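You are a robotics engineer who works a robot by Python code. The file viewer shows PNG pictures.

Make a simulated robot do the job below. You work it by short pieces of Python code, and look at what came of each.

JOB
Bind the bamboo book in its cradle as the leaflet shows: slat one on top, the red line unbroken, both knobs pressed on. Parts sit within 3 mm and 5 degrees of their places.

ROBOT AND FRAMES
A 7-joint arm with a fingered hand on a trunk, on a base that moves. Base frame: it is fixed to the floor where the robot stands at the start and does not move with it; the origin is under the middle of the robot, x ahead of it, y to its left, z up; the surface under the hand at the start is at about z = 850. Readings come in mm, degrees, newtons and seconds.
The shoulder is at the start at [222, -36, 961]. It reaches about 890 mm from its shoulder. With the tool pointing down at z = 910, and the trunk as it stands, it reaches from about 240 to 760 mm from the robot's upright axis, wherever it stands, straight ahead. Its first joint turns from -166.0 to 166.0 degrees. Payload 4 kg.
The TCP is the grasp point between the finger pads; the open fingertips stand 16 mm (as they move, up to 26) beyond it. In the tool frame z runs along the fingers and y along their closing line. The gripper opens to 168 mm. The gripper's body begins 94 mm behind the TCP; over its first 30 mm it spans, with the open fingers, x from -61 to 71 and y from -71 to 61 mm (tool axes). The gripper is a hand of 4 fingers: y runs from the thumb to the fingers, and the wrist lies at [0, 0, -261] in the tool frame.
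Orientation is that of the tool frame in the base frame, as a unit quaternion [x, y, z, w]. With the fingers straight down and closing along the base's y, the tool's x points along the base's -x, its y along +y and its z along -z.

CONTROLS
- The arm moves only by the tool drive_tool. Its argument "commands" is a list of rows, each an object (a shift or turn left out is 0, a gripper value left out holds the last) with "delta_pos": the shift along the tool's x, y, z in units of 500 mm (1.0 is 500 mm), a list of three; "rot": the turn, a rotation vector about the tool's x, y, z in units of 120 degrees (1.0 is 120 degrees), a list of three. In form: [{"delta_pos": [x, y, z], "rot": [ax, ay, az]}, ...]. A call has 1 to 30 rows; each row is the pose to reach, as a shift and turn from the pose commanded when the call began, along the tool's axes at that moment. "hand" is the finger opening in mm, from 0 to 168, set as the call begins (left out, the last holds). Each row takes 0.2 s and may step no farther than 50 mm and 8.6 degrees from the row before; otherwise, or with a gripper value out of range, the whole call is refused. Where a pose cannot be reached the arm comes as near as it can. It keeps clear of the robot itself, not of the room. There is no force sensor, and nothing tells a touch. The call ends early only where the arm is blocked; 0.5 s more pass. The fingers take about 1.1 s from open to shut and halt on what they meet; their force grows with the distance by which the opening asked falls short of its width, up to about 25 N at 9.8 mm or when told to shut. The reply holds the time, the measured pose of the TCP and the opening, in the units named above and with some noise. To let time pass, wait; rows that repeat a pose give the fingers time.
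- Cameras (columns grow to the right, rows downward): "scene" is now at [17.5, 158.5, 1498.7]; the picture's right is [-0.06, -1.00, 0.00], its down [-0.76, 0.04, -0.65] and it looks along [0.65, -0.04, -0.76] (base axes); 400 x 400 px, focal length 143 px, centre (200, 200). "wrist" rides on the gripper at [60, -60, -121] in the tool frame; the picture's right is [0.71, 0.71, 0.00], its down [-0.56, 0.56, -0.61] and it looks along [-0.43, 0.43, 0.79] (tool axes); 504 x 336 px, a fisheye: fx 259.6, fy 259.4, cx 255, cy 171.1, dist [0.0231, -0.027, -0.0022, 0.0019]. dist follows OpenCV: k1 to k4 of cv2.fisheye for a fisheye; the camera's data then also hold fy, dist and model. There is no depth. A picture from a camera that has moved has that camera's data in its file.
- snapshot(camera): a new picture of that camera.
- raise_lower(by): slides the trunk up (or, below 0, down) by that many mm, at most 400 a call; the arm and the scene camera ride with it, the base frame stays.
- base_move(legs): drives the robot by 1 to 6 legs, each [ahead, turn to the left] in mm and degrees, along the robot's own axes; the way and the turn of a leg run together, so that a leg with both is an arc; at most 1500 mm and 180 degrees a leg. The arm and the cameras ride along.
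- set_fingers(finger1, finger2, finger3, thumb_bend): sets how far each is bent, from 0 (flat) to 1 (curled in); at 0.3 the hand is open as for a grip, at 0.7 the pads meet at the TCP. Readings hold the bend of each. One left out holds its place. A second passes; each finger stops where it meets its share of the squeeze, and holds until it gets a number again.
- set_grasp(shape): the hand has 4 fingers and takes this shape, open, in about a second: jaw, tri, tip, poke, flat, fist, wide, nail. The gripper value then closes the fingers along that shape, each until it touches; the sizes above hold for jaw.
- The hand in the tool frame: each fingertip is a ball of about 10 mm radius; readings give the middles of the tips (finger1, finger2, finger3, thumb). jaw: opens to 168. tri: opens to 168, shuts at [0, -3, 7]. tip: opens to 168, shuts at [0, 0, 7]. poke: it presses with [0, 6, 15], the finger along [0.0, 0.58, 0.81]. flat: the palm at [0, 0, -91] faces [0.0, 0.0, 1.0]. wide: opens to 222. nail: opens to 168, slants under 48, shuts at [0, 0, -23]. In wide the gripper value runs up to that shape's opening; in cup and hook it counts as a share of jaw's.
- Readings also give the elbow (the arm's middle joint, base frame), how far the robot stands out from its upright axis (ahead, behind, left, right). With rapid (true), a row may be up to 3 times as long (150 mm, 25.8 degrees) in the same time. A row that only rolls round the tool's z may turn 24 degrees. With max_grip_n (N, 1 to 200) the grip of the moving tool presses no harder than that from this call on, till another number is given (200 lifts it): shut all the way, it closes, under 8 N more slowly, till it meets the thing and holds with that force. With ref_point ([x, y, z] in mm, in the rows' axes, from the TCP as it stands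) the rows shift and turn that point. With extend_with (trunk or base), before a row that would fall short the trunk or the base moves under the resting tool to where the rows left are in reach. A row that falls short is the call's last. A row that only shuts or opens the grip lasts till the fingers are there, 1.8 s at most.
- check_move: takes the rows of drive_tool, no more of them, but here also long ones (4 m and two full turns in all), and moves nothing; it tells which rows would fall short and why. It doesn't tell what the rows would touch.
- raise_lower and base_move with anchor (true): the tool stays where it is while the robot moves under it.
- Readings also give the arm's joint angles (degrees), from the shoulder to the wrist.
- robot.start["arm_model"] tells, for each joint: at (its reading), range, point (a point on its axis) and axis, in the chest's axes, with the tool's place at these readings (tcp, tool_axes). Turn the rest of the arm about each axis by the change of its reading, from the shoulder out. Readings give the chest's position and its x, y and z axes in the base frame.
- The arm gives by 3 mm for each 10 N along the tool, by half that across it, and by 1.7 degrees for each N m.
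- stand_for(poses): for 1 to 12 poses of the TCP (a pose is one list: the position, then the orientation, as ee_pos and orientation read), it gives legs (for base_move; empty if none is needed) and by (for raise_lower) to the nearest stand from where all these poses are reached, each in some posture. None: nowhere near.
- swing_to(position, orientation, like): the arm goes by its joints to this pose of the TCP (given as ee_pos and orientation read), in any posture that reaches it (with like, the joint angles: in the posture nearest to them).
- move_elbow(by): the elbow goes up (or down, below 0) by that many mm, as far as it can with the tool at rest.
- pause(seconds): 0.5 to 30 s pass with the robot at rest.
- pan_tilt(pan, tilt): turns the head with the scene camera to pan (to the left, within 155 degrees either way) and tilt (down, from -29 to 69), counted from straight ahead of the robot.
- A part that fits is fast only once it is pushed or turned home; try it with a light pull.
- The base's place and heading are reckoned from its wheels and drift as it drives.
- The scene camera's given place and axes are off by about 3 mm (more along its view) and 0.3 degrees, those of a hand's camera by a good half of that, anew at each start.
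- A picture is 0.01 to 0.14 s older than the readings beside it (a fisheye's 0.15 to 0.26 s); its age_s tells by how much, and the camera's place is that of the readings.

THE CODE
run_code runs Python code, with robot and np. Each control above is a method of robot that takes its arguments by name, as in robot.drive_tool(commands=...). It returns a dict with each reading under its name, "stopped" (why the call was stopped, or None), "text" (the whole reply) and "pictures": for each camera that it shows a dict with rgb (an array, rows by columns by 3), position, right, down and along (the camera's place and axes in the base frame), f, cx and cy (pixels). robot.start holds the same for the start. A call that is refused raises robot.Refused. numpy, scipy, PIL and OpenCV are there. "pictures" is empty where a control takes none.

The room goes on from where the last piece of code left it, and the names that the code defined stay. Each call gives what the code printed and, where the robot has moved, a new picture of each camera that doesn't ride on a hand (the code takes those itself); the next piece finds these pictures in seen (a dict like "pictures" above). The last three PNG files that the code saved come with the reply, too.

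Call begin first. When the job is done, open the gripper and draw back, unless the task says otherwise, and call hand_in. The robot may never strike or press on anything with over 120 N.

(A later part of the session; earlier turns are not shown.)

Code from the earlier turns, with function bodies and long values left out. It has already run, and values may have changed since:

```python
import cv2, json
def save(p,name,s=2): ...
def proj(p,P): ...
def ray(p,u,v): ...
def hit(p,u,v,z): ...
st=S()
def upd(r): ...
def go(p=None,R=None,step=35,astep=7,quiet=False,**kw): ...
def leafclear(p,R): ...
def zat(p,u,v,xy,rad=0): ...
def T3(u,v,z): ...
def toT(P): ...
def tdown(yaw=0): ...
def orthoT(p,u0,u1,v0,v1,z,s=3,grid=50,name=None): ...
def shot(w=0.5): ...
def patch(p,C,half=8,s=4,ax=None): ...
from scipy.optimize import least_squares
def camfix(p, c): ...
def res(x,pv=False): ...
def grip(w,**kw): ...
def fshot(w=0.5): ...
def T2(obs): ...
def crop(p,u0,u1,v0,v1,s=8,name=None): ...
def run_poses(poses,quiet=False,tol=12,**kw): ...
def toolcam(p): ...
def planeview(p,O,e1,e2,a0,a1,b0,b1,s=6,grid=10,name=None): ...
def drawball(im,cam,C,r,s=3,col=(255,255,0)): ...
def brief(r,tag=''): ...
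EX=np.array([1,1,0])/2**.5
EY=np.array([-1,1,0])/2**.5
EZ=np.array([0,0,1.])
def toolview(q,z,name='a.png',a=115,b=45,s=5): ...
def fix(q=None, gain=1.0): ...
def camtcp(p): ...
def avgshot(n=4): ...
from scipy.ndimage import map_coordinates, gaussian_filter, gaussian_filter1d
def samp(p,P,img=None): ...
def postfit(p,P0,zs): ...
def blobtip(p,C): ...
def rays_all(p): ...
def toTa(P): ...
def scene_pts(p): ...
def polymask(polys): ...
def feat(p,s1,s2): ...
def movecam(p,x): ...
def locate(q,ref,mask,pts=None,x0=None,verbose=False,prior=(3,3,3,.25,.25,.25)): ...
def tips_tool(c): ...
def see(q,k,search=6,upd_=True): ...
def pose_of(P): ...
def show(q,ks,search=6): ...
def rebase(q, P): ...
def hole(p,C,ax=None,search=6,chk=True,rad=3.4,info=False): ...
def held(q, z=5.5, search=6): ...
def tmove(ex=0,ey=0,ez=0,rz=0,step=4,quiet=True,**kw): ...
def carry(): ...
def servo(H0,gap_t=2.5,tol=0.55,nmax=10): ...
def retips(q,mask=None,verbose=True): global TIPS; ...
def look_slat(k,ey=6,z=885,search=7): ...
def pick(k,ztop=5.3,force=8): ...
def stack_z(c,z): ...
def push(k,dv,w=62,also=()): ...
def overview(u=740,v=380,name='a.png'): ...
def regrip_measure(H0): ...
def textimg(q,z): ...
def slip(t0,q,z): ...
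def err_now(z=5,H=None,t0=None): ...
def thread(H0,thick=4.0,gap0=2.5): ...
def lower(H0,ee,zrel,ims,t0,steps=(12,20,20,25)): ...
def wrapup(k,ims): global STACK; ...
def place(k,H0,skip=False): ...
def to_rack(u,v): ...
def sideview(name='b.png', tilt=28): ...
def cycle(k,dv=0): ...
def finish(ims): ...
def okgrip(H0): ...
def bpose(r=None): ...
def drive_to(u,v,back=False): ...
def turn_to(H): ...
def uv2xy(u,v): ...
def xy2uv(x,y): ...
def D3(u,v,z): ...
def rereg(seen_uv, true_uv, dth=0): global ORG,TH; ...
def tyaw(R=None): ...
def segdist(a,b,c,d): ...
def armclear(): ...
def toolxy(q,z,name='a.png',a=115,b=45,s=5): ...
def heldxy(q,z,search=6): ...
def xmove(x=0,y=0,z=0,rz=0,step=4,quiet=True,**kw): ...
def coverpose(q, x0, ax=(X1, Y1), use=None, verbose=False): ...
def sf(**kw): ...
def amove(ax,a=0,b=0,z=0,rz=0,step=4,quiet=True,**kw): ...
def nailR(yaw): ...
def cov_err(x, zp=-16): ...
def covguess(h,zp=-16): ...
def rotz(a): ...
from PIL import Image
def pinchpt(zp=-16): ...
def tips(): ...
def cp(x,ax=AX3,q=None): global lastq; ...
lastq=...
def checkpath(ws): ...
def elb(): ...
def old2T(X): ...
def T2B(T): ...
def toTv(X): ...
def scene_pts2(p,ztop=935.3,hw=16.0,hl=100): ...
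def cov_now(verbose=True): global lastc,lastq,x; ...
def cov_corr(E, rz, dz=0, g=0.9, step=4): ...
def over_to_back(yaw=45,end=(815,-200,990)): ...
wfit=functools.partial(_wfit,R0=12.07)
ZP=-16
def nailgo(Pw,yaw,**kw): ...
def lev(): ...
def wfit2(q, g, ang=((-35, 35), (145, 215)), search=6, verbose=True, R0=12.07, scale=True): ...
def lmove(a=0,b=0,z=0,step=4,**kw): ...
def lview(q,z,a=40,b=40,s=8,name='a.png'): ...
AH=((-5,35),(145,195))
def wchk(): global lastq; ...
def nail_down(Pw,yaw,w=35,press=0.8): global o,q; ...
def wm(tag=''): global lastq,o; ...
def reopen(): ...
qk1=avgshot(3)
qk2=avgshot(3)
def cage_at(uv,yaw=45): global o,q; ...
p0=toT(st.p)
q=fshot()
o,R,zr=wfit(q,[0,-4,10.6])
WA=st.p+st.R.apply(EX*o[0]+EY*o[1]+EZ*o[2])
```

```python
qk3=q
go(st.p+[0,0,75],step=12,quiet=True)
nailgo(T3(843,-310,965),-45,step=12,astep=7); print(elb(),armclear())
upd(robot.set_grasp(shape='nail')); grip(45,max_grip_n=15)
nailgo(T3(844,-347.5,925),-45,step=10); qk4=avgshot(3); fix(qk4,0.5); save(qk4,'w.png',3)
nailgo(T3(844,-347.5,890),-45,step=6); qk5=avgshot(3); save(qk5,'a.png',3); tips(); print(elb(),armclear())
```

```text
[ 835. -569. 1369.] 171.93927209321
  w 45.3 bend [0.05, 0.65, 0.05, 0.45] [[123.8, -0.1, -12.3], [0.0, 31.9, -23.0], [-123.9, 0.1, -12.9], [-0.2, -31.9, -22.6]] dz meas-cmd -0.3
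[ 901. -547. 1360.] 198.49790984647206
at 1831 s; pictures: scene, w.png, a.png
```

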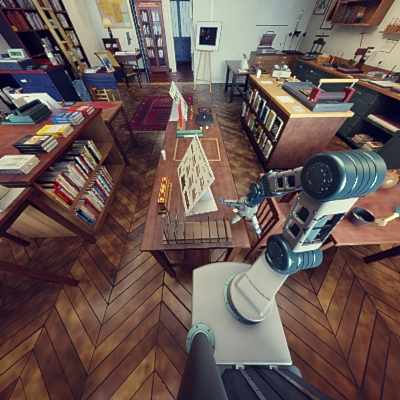

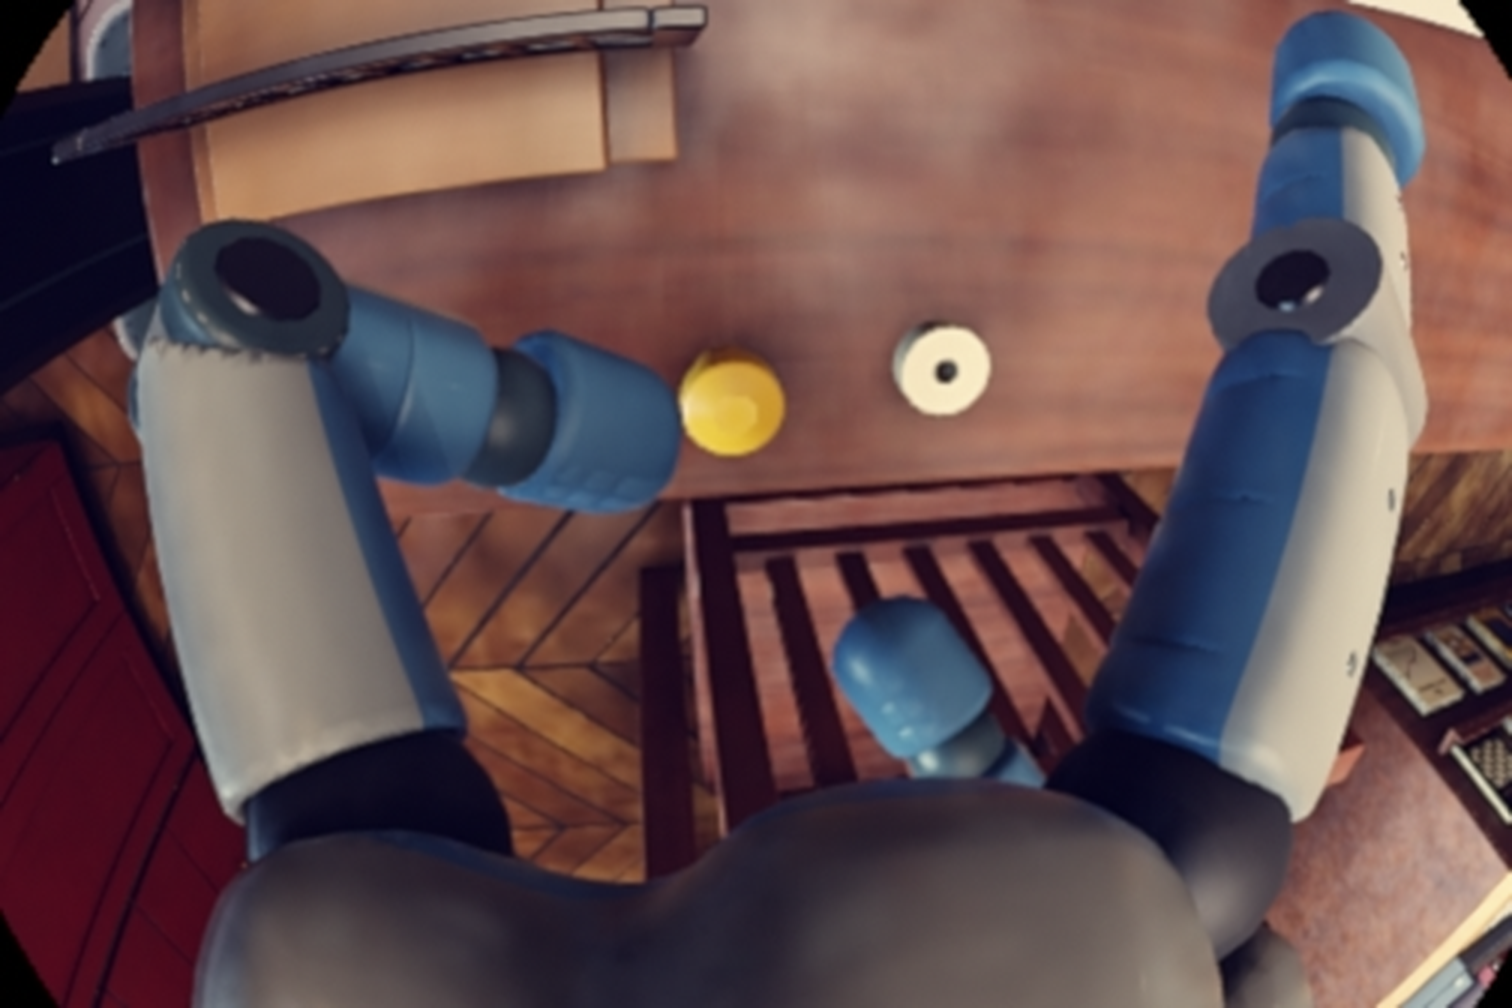

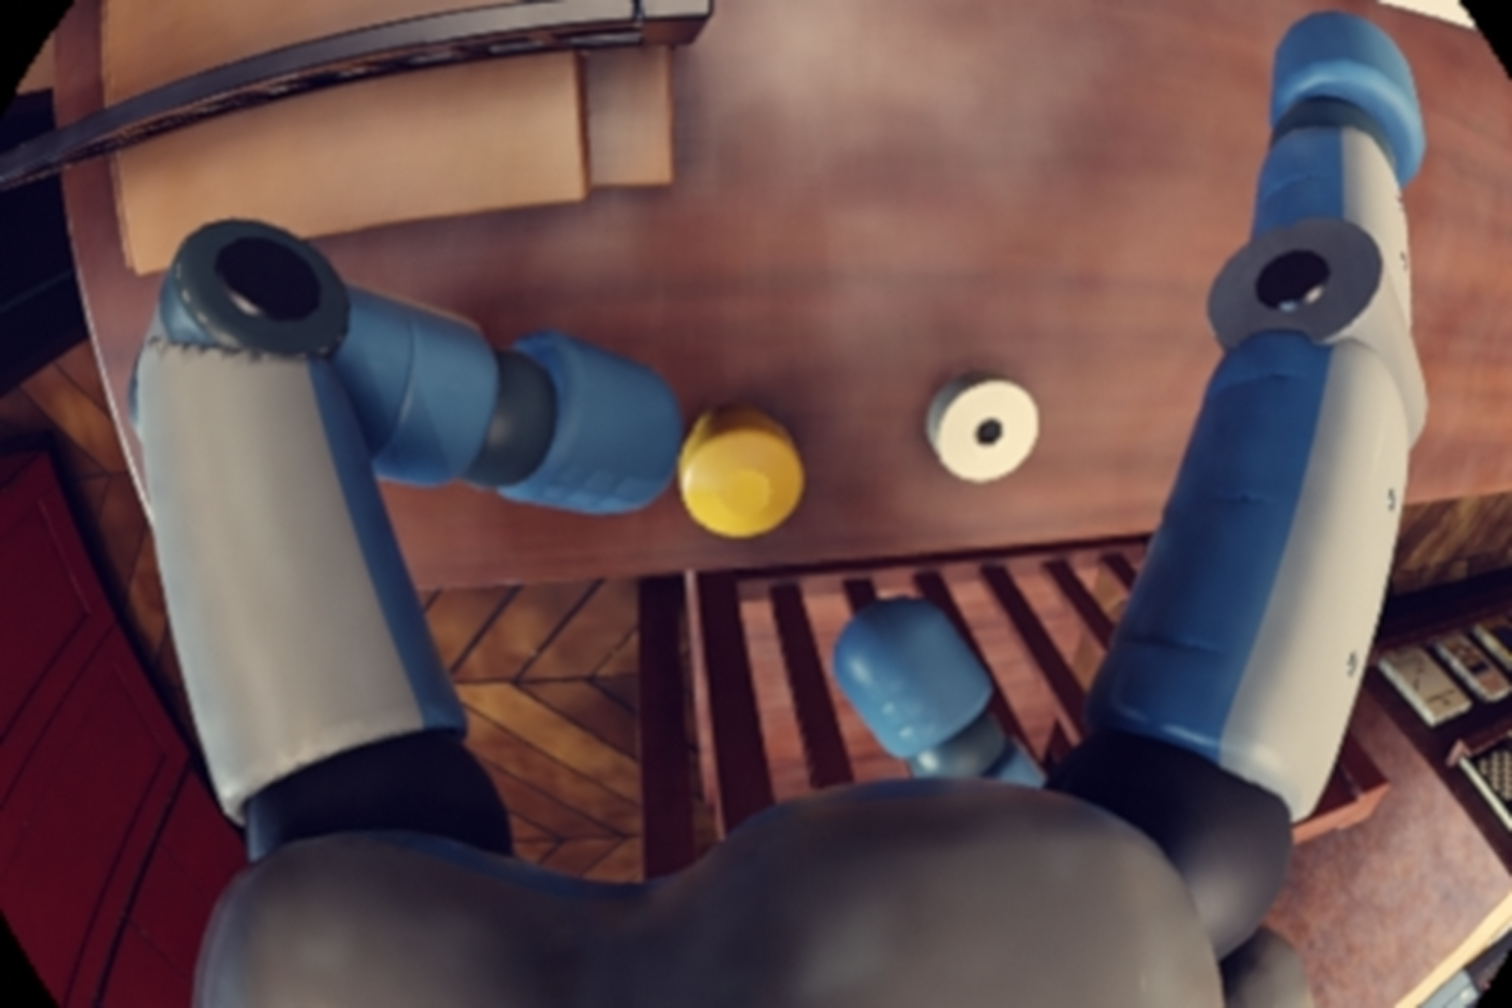

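```python
from scipy.ndimage import gaussian_filter
def yel(q):
    G=q.get('rgbf',q['rgb']).astype(np.float32); return (G[...,1]-G[...,2])/(G[...,1]+G[...,2]+12)
def knob_contour(q,C,half=34,thr=None):
    # sub-pixel outline of the brass knob where it borders the table or the cover
    u,v=proj(q,C); u0,v0=int(u)-half,int(v)-half; S=4
    G=q.get('rgbf',q['rgb']).astype(np.float32)
    Y=yel(q); sub=lambda A: cv2.resize(A[max(v0,0):v0+2*half,max(u0,0):u0+2*half],None,fx=S,fy=S,interpolation=cv2.INTER_CUBIC)
    y=sub(Y); g=sub(G); m=(y>(thr or 0.27)).astype(np.uint8); m=cv2.morphologyEx(m,cv2.MORPH_OPEN,np.ones((7,7),np.uint8))
    nl,lab,stt,cen=cv2.connectedComponentsWithStats(m); l=1+np.argmax(stt[1:,4]); m=(lab==l).astype(np.uint8)
    ct=max(cv2.findContours(m,cv2.RETR_EXTERNAL,cv2.CHAIN_APPROX_NONE)[0],key=len)[:,0,:].astype(float)
    sm=gaussian_filter1d(ct,6,axis=0,mode='wrap'); t=np.roll(sm,-2,0)-np.roll(sm,2,0); n=np.stack([-t[:,1],t[:,0]],1); n/=np.linalg.norm(n,axis=1)[:,None]+1e-9
    if ((sm-sm.mean(0))*n).sum()<0: n=-n
    sm,n=sm[::4],n[::4]; s=np.arange(-10,10.1,0.5); P=sm[:,None]+n[:,None]*s[None,:,None]
    pr=np.stack([map_coordinates(g[...,k],[P[...,1],P[...,0]],order=1,mode='nearest') for k in range(3)],-1)
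    out=pr[:,-4:].mean(1); ins=pr[:,:4].mean(1); dv=ins-out; f=((pr-out[:,None])*dv[:,None]).sum(-1)/(dv**2).sum(-1)[:,None]
    pos=s[0]+np.clip(f,0,1).sum(1)*0.5-0.25
    ok=(out[:,0]>out[:,2]*1.12)&(out[:,1]<0.80*out[:,0])&(np.linalg.norm(dv,axis=1)>22)
    E=sm+n*pos[:,None]; E=(E+0.5)/S-0.5+[max(u0,0),max(v0,0)]
    return E[ok]
def prof(sh):
    H,R,hc,h1,rb=sh
    z=np.r_[0,h1,h1+1e-3,H-hc,H]; r=np.r_[rb,rb,R,R,4.75]; zz=np.concatenate([np.linspace(z[i],z[i+1],8) for i in (0,2,3)]); return zz,np.interp(zz,z,r)
def sil_res(c,D,B,sh):
    zz,rr=prof(sh); t=(B[2]+zz[None,:]-c[2])/D[:,2:3]; X=c[None,None,:2]+t[...,None]*D[:,None,:2]
    return (np.linalg.norm(X-B[:2],axis=-1)-rr).min(1)
def washer_obs(q,C):
    h=hole(q,C,search=5)
    if h is None: return None
    P=hit(q,h[0],h[1],C[2]); G=q.get('rgbf',q['rgb']).astype(np.float32); G=G[...,0]+G[...,1]*0.7
    a0=np.arctan2(*(P-q['position'])[[1,0]]); an=a0+np.radians(np.arange(-95,96,5)); D=np.stack([np.cos(an),np.sin(an),0*an],1); rs=np.arange(8,16,0.05)
    uv=proj(q,P+D[:,None,:]*rs[None,:,None]); pr=map_coordinates(G,[uv[...,1],uv[...,0]],order=3)
    gr=-np.gradient(gaussian_filter1d(pr,4,axis=1),axis=1); w2=np.clip(gr-0.7*gr.max(1,keepdims=True),0,None); re=(w2*rs).sum(1)/(w2.sum(1)+1e-9)
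    return (P-q['position'])*12.07/np.median(re)
Vs=[qk1,qk2,qk3,qk4,qk5]; Cs=[knob_contour(v,T3(844,-347.5,865)) for v in Vs]; Ds=[np.array([ray(v,*e) for e in c]) for v,c in zip(Vs,Cs)]
Wo=[None,None]+[washer_obs(v,T3(841,-293.5,858)) for v in Vs[2:]]
print([None if w is None else toT(v['position']+w) for v,w in zip(Vs,Wo)])
def f(p):
    B=T3(p[0],p[1],849); Wc=T3(p[2],p[3],858); sh=p[4:9]; off=p[9:].reshape(-1,3); out=[off.ravel()/0.9]
    for v,D,w,of in zip(Vs,Ds,Wo,off):
        c=v['position']+of; out.append(sil_res(c,D,B,sh)/0.5)
        if w is not None:
            e=c+w-Wc; d=w/np.linalg.norm(w); out.append((e-d*(e@d))/0.2); out.append([e@d/0.7])
    return np.concatenate(out)
s=least_squares(f,np.r_[844,-347.5,841,-293.5,25,12,4,12,8.5,np.zeros(15)],loss='soft_l1'); print(s.x[:9],s.x[9:].reshape(-1,3)); KS=s.x[4:9]; KA=T3(s.x[0],s.x[1],849); WA=T3(s.x[2],s.x[3],858)
ims=[]
for v,c,D,of in zip(Vs,Cs,Ds,s.x[9:].reshape(-1,3)):
    u,vv=proj(v,KA+[0,0,14]).astype(int); im=crop(v,u-30,u+30,vv-30,vv+30,s=5).copy(); r=sil_res(v['position']+of,D,KA,KS); print(len(r),np.round(r.std(),2))
    for e in c: cv2.circle(im,(int((e[0]-u+30.5)*5),int((e[1]-vv+30.5)*5)),1,(0,255,255),-1)
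    ims.append(im)
Image.fromarray(np.hstack(ims)).save('a.png')
```

```text
[None, None, array([ 841.22, -292.2 ,  857.88]), array([ 840.82, -291.07,  858.88]), array([ 840.28, -291.86,  859.86])]
[ 843.38 -349.02  841.61 -292.04   25.12   11.37    0.15   18.75    4.78] [[-0.58  0.17 -3.3 ]
 [ 0.58  4.94 -5.76]
 [-0.17  0.55 -0.26]
 [ 0.36 -1.29 -0.49]
 [-0.17 -1.57  1.04]]
81 0.09
108 0.53
137 0.1
88 0.57
101 1.1
at 1831 s; pictures: a.png
```

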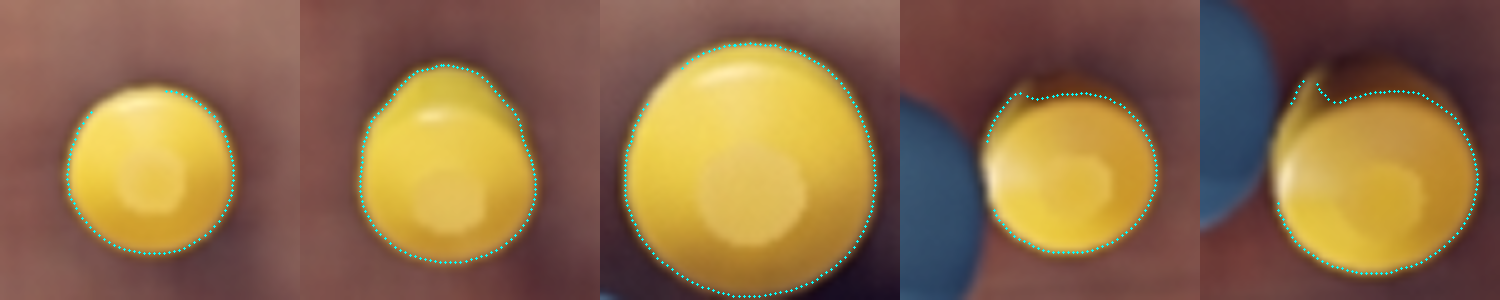

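```python
def flat_top(q,C,rad=4.6):
    G=q.get('rgbf',q['rgb']).astype(np.float32); C=np.array(C,float)
    an=np.arange(36)*np.pi/18; D=np.stack([np.cos(an),np.sin(an),0*an],1)
    best=None
    for step,n in((0.5,6),(0.1,6)):
        cand=[C+[a*step,b*step,0] for a in range(-n,n+1) for b in range(-n,n+1)]; sc=[]
        for c in cand:
            uv=proj(q,c+D[:,None,:]*np.array([rad-.7,rad+.7])[None,:,None]); pr=np.stack([map_coordinates(G[...,k],[uv[...,1],uv[...,0]],order=1) for k in range(3)],-1)
            sc.append(np.sqrt(np.linalg.norm(pr[:,0]-pr[:,1],axis=-1)).mean())
        C=cand[int(np.argmax(sc))]
    return C
FT=[flat_top(v,T3(843.7,-347.8,874)) for v in Vs]; print([toT(a) for a in FT])
FD=[(a-v['position'])/np.linalg.norm(a-v['position']) for a,v in zip(FT,Vs)]
def farhalf(v,D,C):
    X=v['position']+D*((C[2]-v['position'][2])/D[:,2:3]); a=(C-v['position'])[:2]; a/=np.linalg.norm(a); return D[((X-C)[:,:2]@a)>-2]
Ds2=[Ds[0],Ds[1],Ds[2]]+[farhalf(v,D,T3(843.7,-347.8,870)) for v,D in zip(Vs[3:],Ds[3:])]
def f(p):
    B=T3(p[0],p[1],849); Wc=T3(p[2],p[3],858); sh=p[4:9]; off=p[9:].reshape(-1,3); out=[off.ravel()/0.8]
    for v,D,w,of,fd in zip(Vs,Ds2,Wo,off,FD):
        c=v['position']+of; out.append(sil_res(c,D,B,sh)/0.8); out.append(np.cross(B+[0,0,sh[0]]-c,fd)/0.2)
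        if w is not None:
            e=c+w-Wc; d=w/np.linalg.norm(w); out.append((e-d*(e@d))/0.2); out.append([e@d/0.7])
    return np.concatenate(out)
s=least_squares(f,np.r_[844,-347.5,841,-293.5,25,11.8,4,12,8.5,np.zeros(15)]); print(s.x[:9],s.x[9:].reshape(-1,3)); KS=s.x[4:9]; KA=T3(s.x[0],s.x[1],849); WA=T3(s.x[2],s.x[3],858)
for v,D,of in zip(Vs,Ds2,s.x[9:].reshape(-1,3)):
    r=sil_res(v['position']+of,D,KA,KS); print(len(r),np.round([r.mean(),r.std()],2))
OFF5=s.x[9:].reshape(-1,3)[4]; print(toT(st.p),toT(qk5['tcp']),toT(camtcp(qk5)+OFF5))
```

```text
[array([ 843.75, -347.26,  874.  ]), array([ 843.92, -347.84,  874.  ]), array([ 843.6 , -347.83,  874.  ]), array([ 844.02, -346.77,  874.  ]), array([ 843.9, -346.7,  874. ])]
[ 843.76 -347.58  841.09 -291.63   25.4    11.72    3.91   12.69    8.69] [[-0.17  0.01 -0.26]
 [-0.27  0.42  0.32]
 [ 0.1   0.45  0.33]
 [ 0.09 -0.42 -0.91]
 [ 0.25 -0.47 -0.92]]
81 [0.04 0.11]
108 [-0.02  0.17]
137 [-0.05  0.08]
48 [0.04 0.25]
60 [0.05 0.09]
[ 842.04 -345.54  874.24] [ 842.75 -344.92  873.9 ] [ 842.32 -343.6   873.73]
at 1831 s; pictures: none, as the robot has not moved
```

```python
def poly_mask(polys,k=3):
    m=np.zeros((336,504),np.uint8)
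    for p in polys: cv2.fillPoly(m,[np.round(np.array(p)/k).astype(np.int32)],1)
    return m
M_NAIL=poly_mask([[(115,380),(160,210),(390,210),(450,300),(640,320),(780,440),(850,490),(920,550),(1010,650),(1060,780),(1060,1008),(180,1008)][:7]+[(1010,650),(1060,790),(830,790),(790,660),(680,620),(520,545),(470,520),(545,860),(545,1008),(170,1008)],
                  [(170,1008),(500,830),(700,840),(800,770),(1060,765),(1330,790),(1340,1008)],
                  [(1170,10),(1440,0),(1445,420),(1340,830),(1060,770),(1150,320)]]).astype(bool)
def plane_pts(p,zfun,okfun):
    d=rays_all(p); c=p['position']; cT=toT(c); dT=toTv(c+d)-cT
    at=lambda z: cT+dT*((z-cT[2])/np.minimum(dT[...,2],-1e-3))[...,None]
    X=zfun(at); return T2B(X),okfun(X,at)&(dT[...,2]<-0.2)
def knob_here(q,Cw,sh=None):
    # knob's foot centre from one picture: outline of the head's far half and flat top
    sh=KS if sh is None else sh
    D=np.array([ray(q,*e) for e in knob_contour(q,Cw+[0,0,16])]); D=farhalf(q,D,Cw+[0,0,21.5]); ft=flat_top(q,Cw+[0,0,sh[0]]); fd=ft-q['position']; fd/=np.linalg.norm(fd)
    s=least_squares(lambda B: np.r_[sil_res(q['position'],D,B,sh)/0.5,np.cross(B+[0,0,sh[0]]-q['position'],fd)/0.2,(B[2]-Cw[2])/1.5],Cw,loss='soft_l1'); return s.x
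nailgo(KA+[0,0,33],-45,step=4); qr=avgshot(4); KR=knob_here(qr,KA); wr=washer_obs(qr,WA)+qr['position']; print(toT(KR),toT(wr),toT(camtcp(qr)+qr['R'].apply([0,0,ZP])))
def zf(at):
    X=at(849.); Xr=at(862.); r=(Xr[...,0]<787)&(Xr[...,1]<-356); X[r]=Xr[r]; return X
PR=plane_pts(qr,zf,lambda X,at:(X[...,0]<882)&(X[...,1]>-520)&~((at(915.)[...,0]<765)&(at(915.)[...,1]<-345))&(np.hypot(X[...,0]-841,X[...,1]+291)>28)&(np.hypot(X[...,0]-846,X[...,1]+348)>30))
PR=(PR[0],PR[1]&~M_NAIL)
v=qr['rgb'].copy(); v[~PR[1]]//=3; Image.fromarray(v).resize((1008,672)).save('b.png')
c=locate(qk5,qr,M_NAIL,PR,verbose=True); print(toT(knob_here(c,KA)))
PREH=st.p.copy()
nailgo(KA+[0,0,50],-45,step=8); nailgo(WA+[0,0,41],-45,step=10)
nail_down(WA,-45,w=33,press=0.5); save(q,'w.png',3)
```

```text
[ 843.66 -346.83  849.58] [ 841.71 -289.98  857.12] [ 844.7  -345.62  882.08]
  corr [-1.61  1.04 -0.67 -0.22 -0.68 -0.01] cc 0.841 n 16337 sd [0.09 0.06 0.06 0.02 0.03 0.01]
[ 843.27 -346.76  850.29]
  washer [ 0.24  0.3  14.  ] rim 12.05 (iqr 0.10) -> [ 0.17  0.4  14.2 ]
  washer [-1.58 -0.94  2.  ] rim 12.26 (iqr 0.06) -> [-0.88 -1.91  0.17]
  washer [-1.6  -0.94 -2.83] rim 12.00 (iqr 0.15) -> [-1.87 -0.57 -2.15]
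  washer [-0.73  0.37 -4.  ] rim 12.06 (iqr 0.13) -> [-0.78  0.44 -3.87]
  washer [-0.57  0.11 -5.17] rim 11.97 (iqr 0.08) -> [-0.94  0.64 -4.23]
  w 33.5 bend [0.05, 0.69, 0.04, 0.45] [[124.2, 0.3, -13.5], [-0.4, 26.1, -23.9], [-124.1, 0.1, -12.8], [-0.1, -25.2, -24.0]] dz meas-cmd -0.1
   pinch z 853.2
at 1844 s; pictures: scene, b.png, w.png
```

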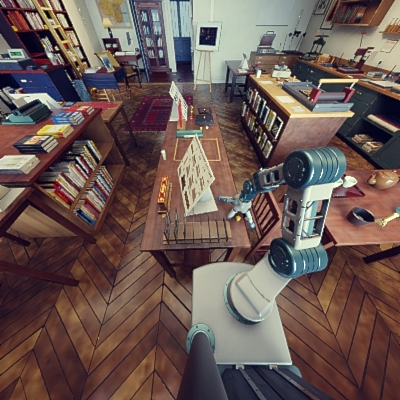

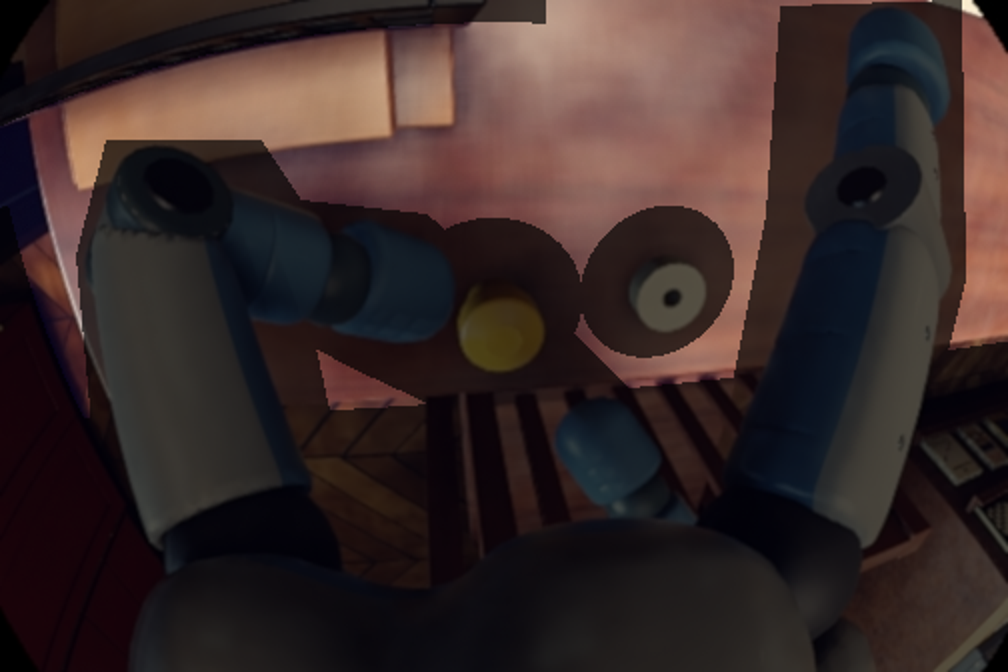

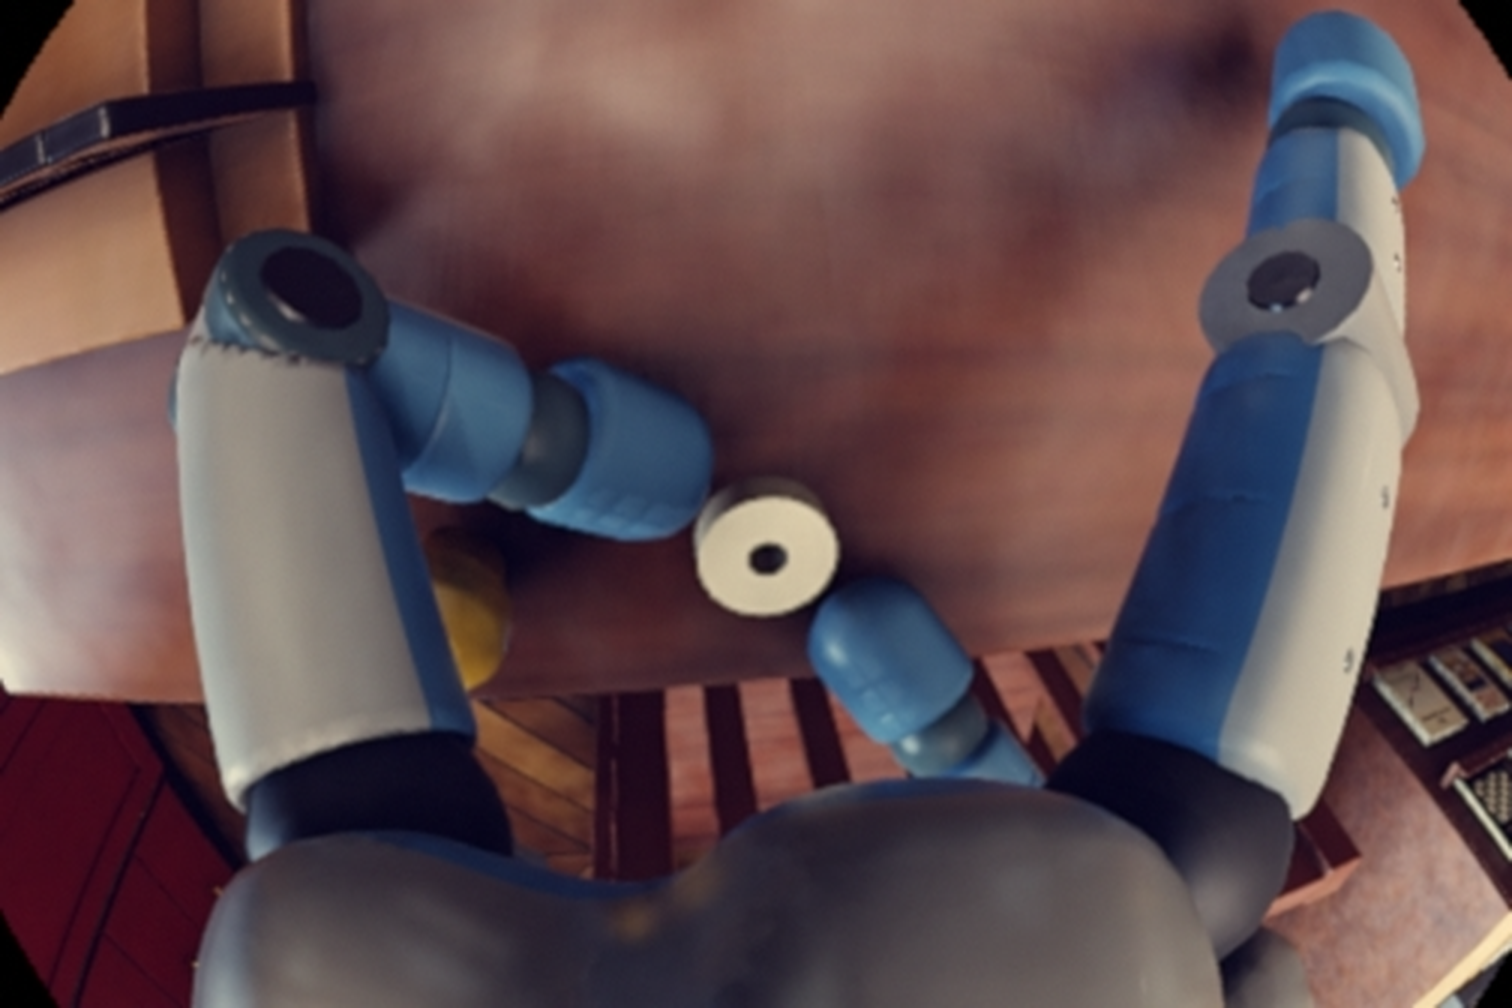

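```python
nailgo(WA+[0,0,62],-45,step=12)
grip(20,max_grip_n=3); tips(); sf(finger1=0,finger3=0); grip(30); tips(); print(st.r['shape']); upd(robot.pause(seconds=1)); tips()
```

```text
w 22.2 bend [0.09, 0.73, 0.08, 0.5] [[120.3, 0.0, -9.0], [0.1, 19.6, -24.2], [-120.3, 0.1, -9.0], [0.4, -18.7, -24.2]] dz meas-cmd -0.9
{'finger1': 0, 'finger3': 0} fingers 111.2 [0.04, 0.73, 0.06, 0.51] [[125.3, 0.1, -12.7], [-0.9, 19.5, -23.7], [-122.8, 0.1, -11.6], [0.1, -19.2, -22.1]]
  w 29.9 bend [0.05, 0.71, 0.05, 0.45] [[123.7, -0.5, -12.5], [-0.2, 24.3, -22.8], [-123.6, -0.1, -12.8], [0.3, -24.4, -23.2]] dz meas-cmd -0.9
nail
  w 30.4 bend [0.05, 0.7, 0.05, 0.45] [[123.7, -0.5, -12.5], [-0.2, 24.3, -22.8], [-123.6, -0.1, -12.8], [0.3, -24.4, -22.2]] dz meas-cmd -0.9
at 1850 s; pictures: scene
```

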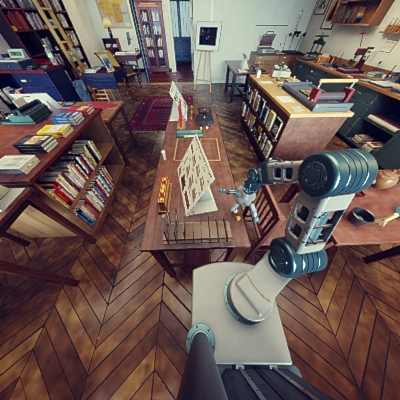

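```python
def smooth(pts,R=None,vmax=12):
    # rows along a polyline with gentle start and stop
    R=R or st.R; pts=[st.p]+[np.array(p,float) for p in pts]; L=np.r_[0,np.cumsum([np.linalg.norm(b-a) for a,b in zip(pts,pts[1:])])]
    n=max(2,int(np.ceil(L[-1]*np.pi/2/vmax))); s=L[-1]*(1-np.cos(np.arange(1,n+1)*np.pi/n))/2
    return run_poses([(np.array([np.interp(t,L,[p[k] for p in pts]) for k in range(3)]),R) for t in s],quiet=True)
def hop_err(KR,qr,PR,W):
    global lastq
    lastq=fshot(); r=wfit2(lastq,W,ang=AH,search=3,verbose=False,scale=False)
    if r is None or np.abs(r-W)[:2].max()>1.2: return None
    c=locate(lastq,qr,M_NAIL,PR); a1,a2,a3=lev()
    Wb=camtcp(c)+c['R'].apply(np.array([0,0,ZP])+r[0]*a1+r[1]*a2+(W[2]+9)*a3); e=KR+[0,0,KS[0]]-Wb
    print('  cc %.2f'%c['cc'],'to go',e,'washer',r); return e
def pinch_and_hop(Wp,yaw,target,KR,qr,PR):
    nail_down(Wp,yaw,w=33,press=1.0)
    grip(0,max_grip_n=3); wm('shut'); sf(finger1=0,finger3=0)
    go(st.p+[0,0,5],step=3,quiet=True); W=wm('lift')
    if W is None or W[2]>-3: print('not lifted'); return False
    W=wfit2(lastq,[W[0],W[1],-4.7],ang=AH,scale=False,verbose=False)
    smooth([np.r_[st.p[:2],target[2]+1.5],target+[0,0,1.5],target],vmax=13)
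    for k in range(4):
        e=hop_err(KR,qr,PR,W)
        if e is None: print('lost'); return False
        if np.linalg.norm(e[:2])<1.0 and e[2]>-1.1: break
        go(st.p+np.r_[e[:2]*0.9,max(e[2]+(0.4 if np.linalg.norm(e[:2])<2 else 2),-5)],step=3,quiet=True)
    else: print('not settled'); return None
    grip(31,max_grip_n=6); upd(robot.pause(seconds=0.5)); wm('let go'); return True
ok=pinch_and_hop(WA,-45,PREH+D3(-1.7,-1.1,1.0),KR,qr,PR); print(ok); save(lastq,'w.png',3)
```

```text
washer [-0.76 -0.62 14.  ] rim 12.24 (iqr 0.13) -> [-0.18 -1.45 12.28]
  washer [ 0.08 -1.13  2.  ] rim 11.84 (iqr 0.14) -> [-0.72  0.03  4.19]
  washer [-1.52  1.22  1.19] rim 12.21 (iqr 0.09) -> [-1.01  0.48 -0.15]
  washer [-0.38 -0.28 -3.15] rim 12.06 (iqr 0.07) -> [-0.41 -0.24 -3.08]
  washer [-1.04  0.31 -4.38] rim 12.03 (iqr 0.07) -> [-1.18  0.51 -4.03]
  washer [-1.43 -0.49 -5.33] rim 12.01 (iqr 0.07) -> [-1.66 -0.17 -4.76]
  w 33.1 bend [0.05, 0.7, 0.05, 0.45] [[123.7, -0.5, -12.5], [-0.4, 25.5, -23.6], [-123.6, -0.1, -12.8], [0.6, -27.0, -24.5]] dz meas-cmd 2.0
   pinch z 851.9
shut  washer [-2.08 -0.18 -4.7 ] rim 12.14 (iqr 0.11) -> [-1.84 -0.51 -5.28]
      tips [0.5, 18.8, -24.8] [0.3, -19.5, -24.9] side 118.7 -117.6 z 851.9 0.9
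{'finger1': 0, 'finger3': 0} fingers 106.1 [0.1, 0.74, 0.09, 0.51] [[118.7, -0.9, -8.4], [-0.2, 19.1, -24.2], [-119.5, 0.8, -8.7], [0.0, -17.9, -24.0]]
lift  washer [-1.94 -0.66 -4.7 ] rim 12.09 (iqr 0.10) -> [-1.86 -0.76 -4.88]
      tips [0.0, 18.2, -23.9] [-0.4, -19.0, -24.2] side 121.3 -120.6 z 856.9 -0.6
  cc 0.84 to go [ 3.32  1.37 -2.87] washer [-1.9  -0.76 -4.7 ]
  cc 0.96 to go [-1.28  0.37 -2.35] washer [-1.89 -0.78 -4.7 ]
  cc 0.93 to go [-1.29  0.23 -0.27] washer [-1.92 -0.73 -4.7 ]
  cc 0.86 to go [ 0.82 -0.62 -0.58] washer [-1.94 -0.74 -4.7 ]
not settled
None
at 1870 s; pictures: scene, w.png
```

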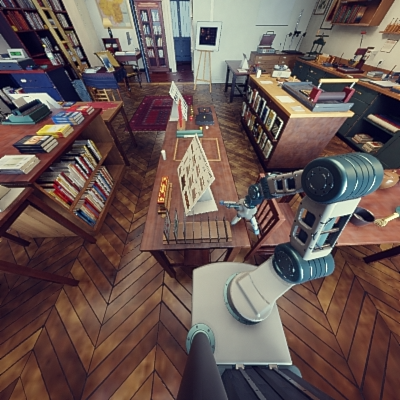

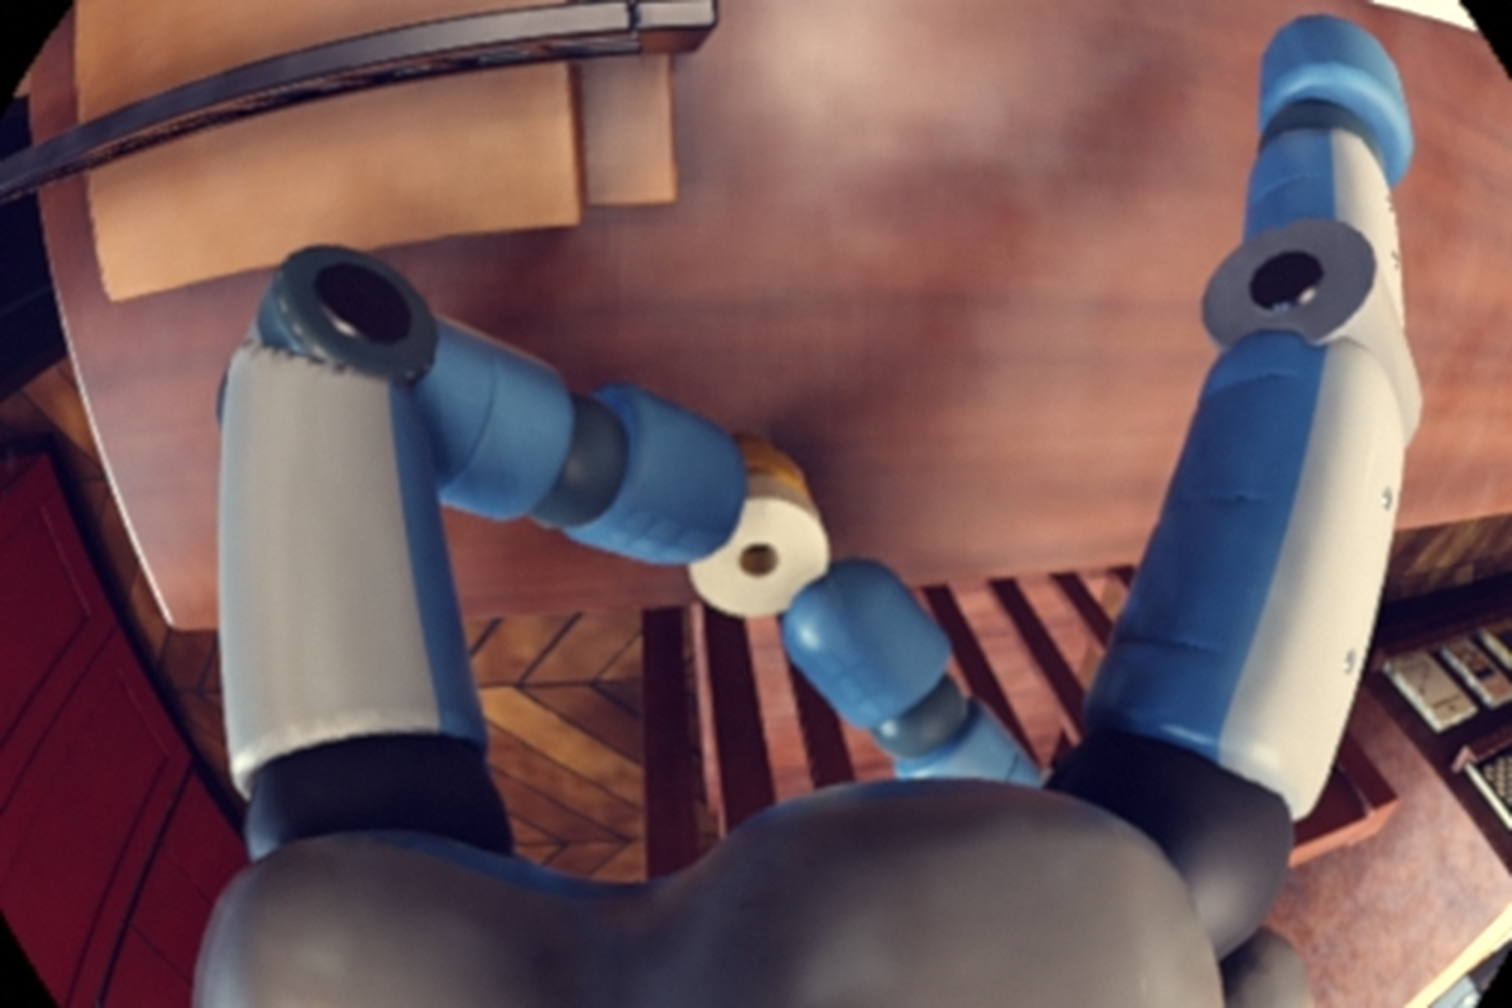

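```python
W=np.array([-1.93,-0.74,-4.7]); e=hop_err(KR,qr,PR,W)
if e is not None and np.linalg.norm(e[:2])<1.5 and e[2]>-1.3:
    grip(31,max_grip_n=6); upd(robot.pause(seconds=0.5)); wm('let go')
save(lastq,'w.png',3)
```

```text
cc 0.90 to go [-0.06  0.74 -0.51] washer [-1.93 -0.74 -4.7 ]
let go  washer [-1.14 -1.75 -4.7 ] rim 11.88 (iqr 0.19) -> [-1.85 -0.77 -2.93]
      tips [-0.6, 24.9, -23.3] [0.4, -25.0, -23.0] side 124.4 -124.3 z 880.1 -1.6
at 1872 s; pictures: scene, w.png
```

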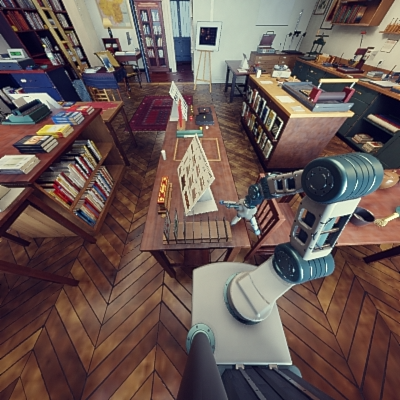

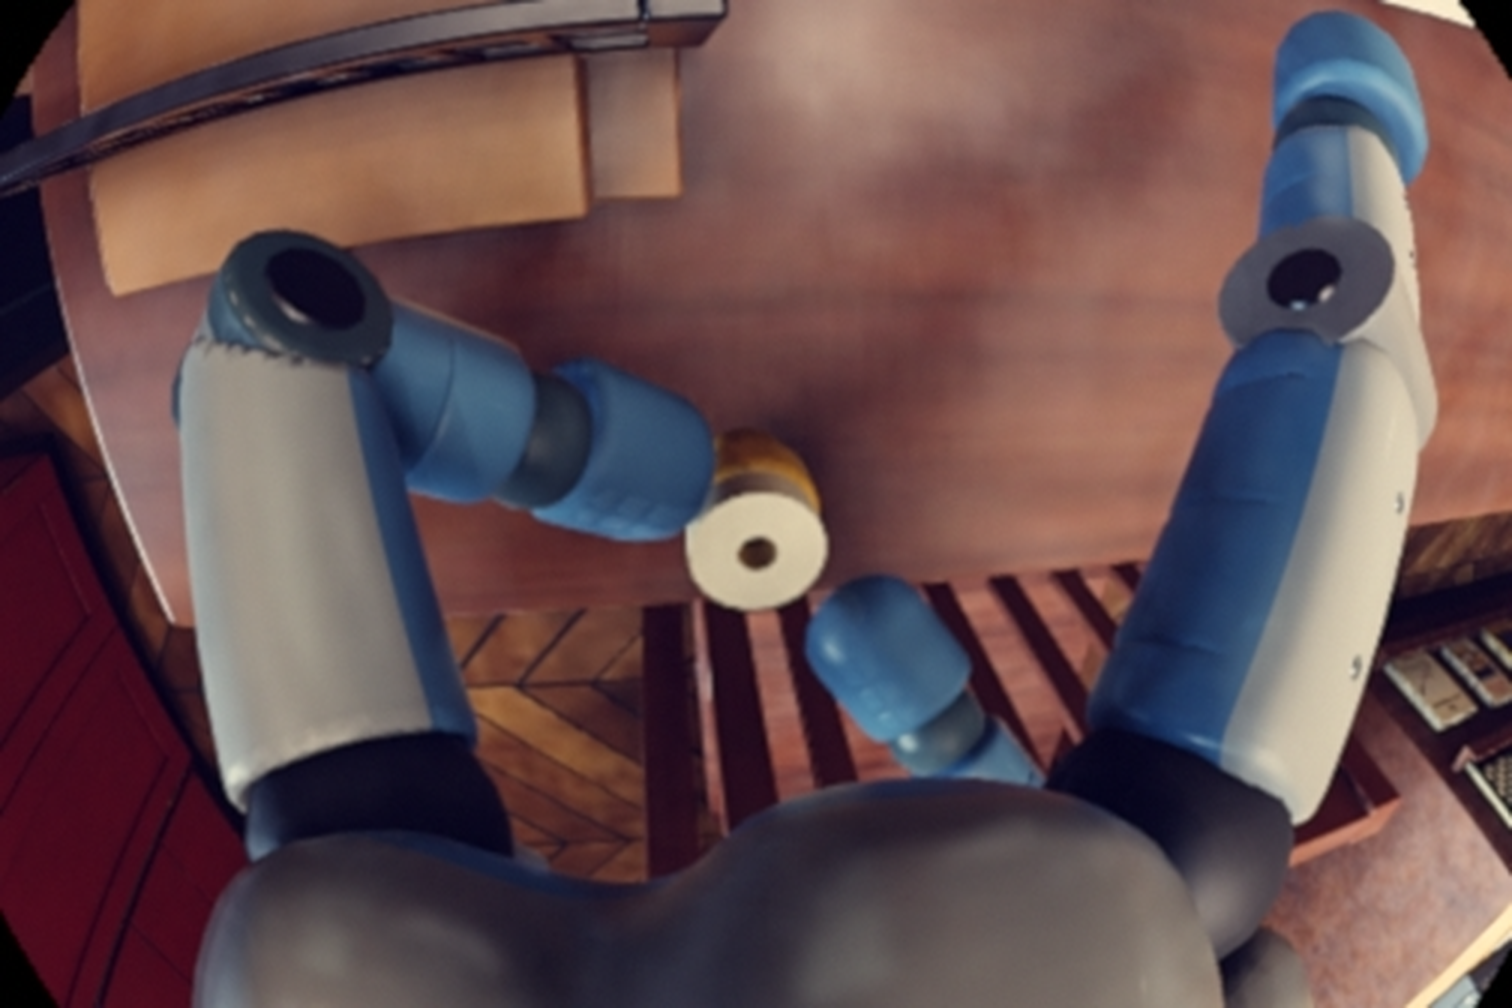

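```python
grip(42,max_grip_n=12); upd(robot.pause(seconds=0.5)); go(st.p+[0,0,15],step=4,quiet=True); go(st.p+[0,0,85],step=15,quiet=True)
go(T3(843.8,-347.6,975),tdown(-45),step=10,astep=4,quiet=True)
upd(robot.set_grasp(shape='jaw')); grip(44,max_grip_n=20)
def jaw_on_washer(uv,ztop,yaw,zin=1.5):
    global o,q
    go(T3(*uv,ztop+30),tdown(yaw),step=10,quiet=True); q=fshot(); fix(q,0.5); o,R,zr=wfit(q,[0,0,30]); k=(zr+120.4)/(30+120.4)
    tmove(o[0],o[1],(zr+30)/2-18,step=4); q=fshot(); o,R,zr=wfit(q,[0,0,18])
    for zt in (9,zin,zin):
        o,R,zr=wfit(q,[o[0],o[1],zr],verbose=False); tmove(o[0],o[1],zr-zt,step=3); q=fshot(); o,R,zr=wfit(q,[0,0,zt])
    o,R,zr=wfit(q,[o[0],o[1],zr]); tips(); return o
o=jaw_on_washer((843.8,-347.6),883.4,-45); save(q,'w.png',3)
```

```text
washer [-1.93 -0.57 30.  ] rim 11.83 (iqr 0.33) -> z 33.0
  washer [-0.03 -0.45 18.  ] rim 12.05 (iqr 0.20) -> z 18.2
  washer [-1.03  1.11  9.  ] rim 12.11 (iqr 0.19) -> z 8.6
  washer [ 0.12 -0.48  1.5 ] rim 12.03 (iqr 0.13) -> z 1.9
  washer [ 1.26 -0.39  1.5 ] rim 12.04 (iqr 0.22) -> z 1.8
  washer [ 1.27 -0.17  1.83] rim 12.08 (iqr 0.22) -> z 1.8
  w 43.8 bend [0.59, 0.59, 0.59, 0.6] [[31.9, 0.8, 7.4], [0.3, 32.2, 7.5], [-31.5, -0.9, 7.3], [0.1, -32.3, 6.8]] dz meas-cmd 1.0
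at 1888 s; pictures: scene, w.png
```

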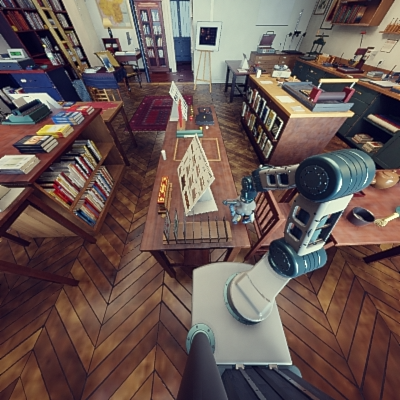

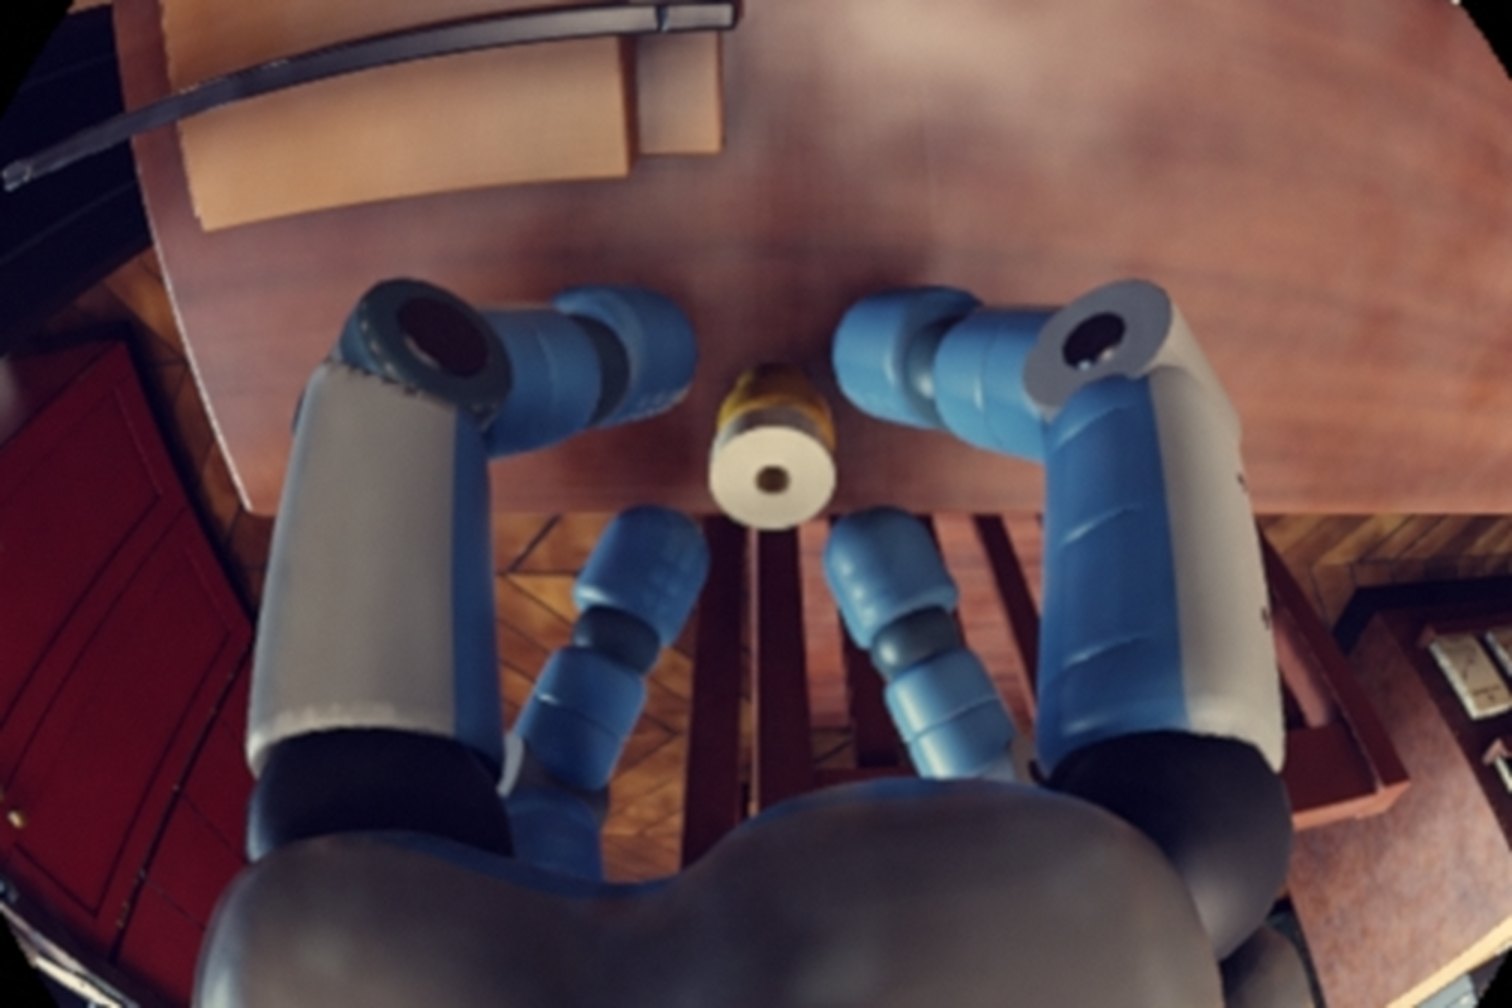

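```python
tmove(0.9,0,0); q=fshot(); o,R,zr=wfit(q,[0,0,1.8])
if abs(o[0])>0.9 or abs(o[1])>0.9:
    tmove(o[0]*.6,o[1]*.6,0); q=fshot(); o,R,zr=wfit(q,[0,0,1.8])
grip(30,max_grip_n=10); upd(robot.pause(seconds=0.5)); tips()
grip(10,max_grip_n=5); upd(robot.pause(seconds=1.2)); tips()
AJ=(70,110)
q=fshot(); o=wfit(q,[0,0,1.8],ang=AJ); ims=[toolview(q,1.8,None,a=35,b=35,s=7)]
for k in range(2):
    go(st.p+[0,0,2],step=2,quiet=True); q=fshot(); tips(); o=wfit(q,[0,0,1.8],ang=AJ); ims.append(toolview(q,1.8,None,a=35,b=35,s=7))
Image.fromarray(np.hstack(ims)).save('a.png')
```

```text
washer [ 1.28 -0.18  1.8 ] rim 12.06 (iqr 0.25) -> z 1.9
  washer [ 0.33 -0.98  1.8 ] rim 11.94 (iqr 0.15) -> z 3.2
  w 29.5 bend [0.63, 0.63, 0.63, 0.63] [[24.7, -0.9, 7.4], [0.4, 24.6, 7.0], [-23.8, 0.4, 6.7], [-0.2, -24.8, 6.9]] dz meas-cmd 0.5
  w 17.7 bend [0.66, 0.66, 0.66, 0.66] [[19.2, -0.4, 6.2], [1.0, 17.1, 6.9], [-18.9, -0.6, 5.6], [0.4, -18.6, 7.3]] dz meas-cmd 0.4
  washer [-0.21 -1.16  1.8 ] rim 11.85 (iqr 0.23) -> z 4.0
  w 17.7 bend [0.66, 0.66, 0.66, 0.66] [[19.2, -0.4, 6.2], [1.0, 17.1, 6.9], [-18.9, -0.6, 5.6], [0.4, -18.6, 7.3]] dz meas-cmd 0.4
  washer [-0.19 -1.14  1.8 ] rim 11.86 (iqr 0.20) -> z 3.9
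  w 17.7 bend [0.66, 0.66, 0.66, 0.66] [[19.2, -0.4, 6.2], [1.0, 17.1, 6.9], [-18.9, -0.6, 5.6], [0.4, -18.6, 7.3]] dz meas-cmd -0.7
  washer [-0.19 -1.15  1.8 ] rim 11.86 (iqr 0.20) -> z 4.0
at 1896 s; pictures: scene, a.png
```

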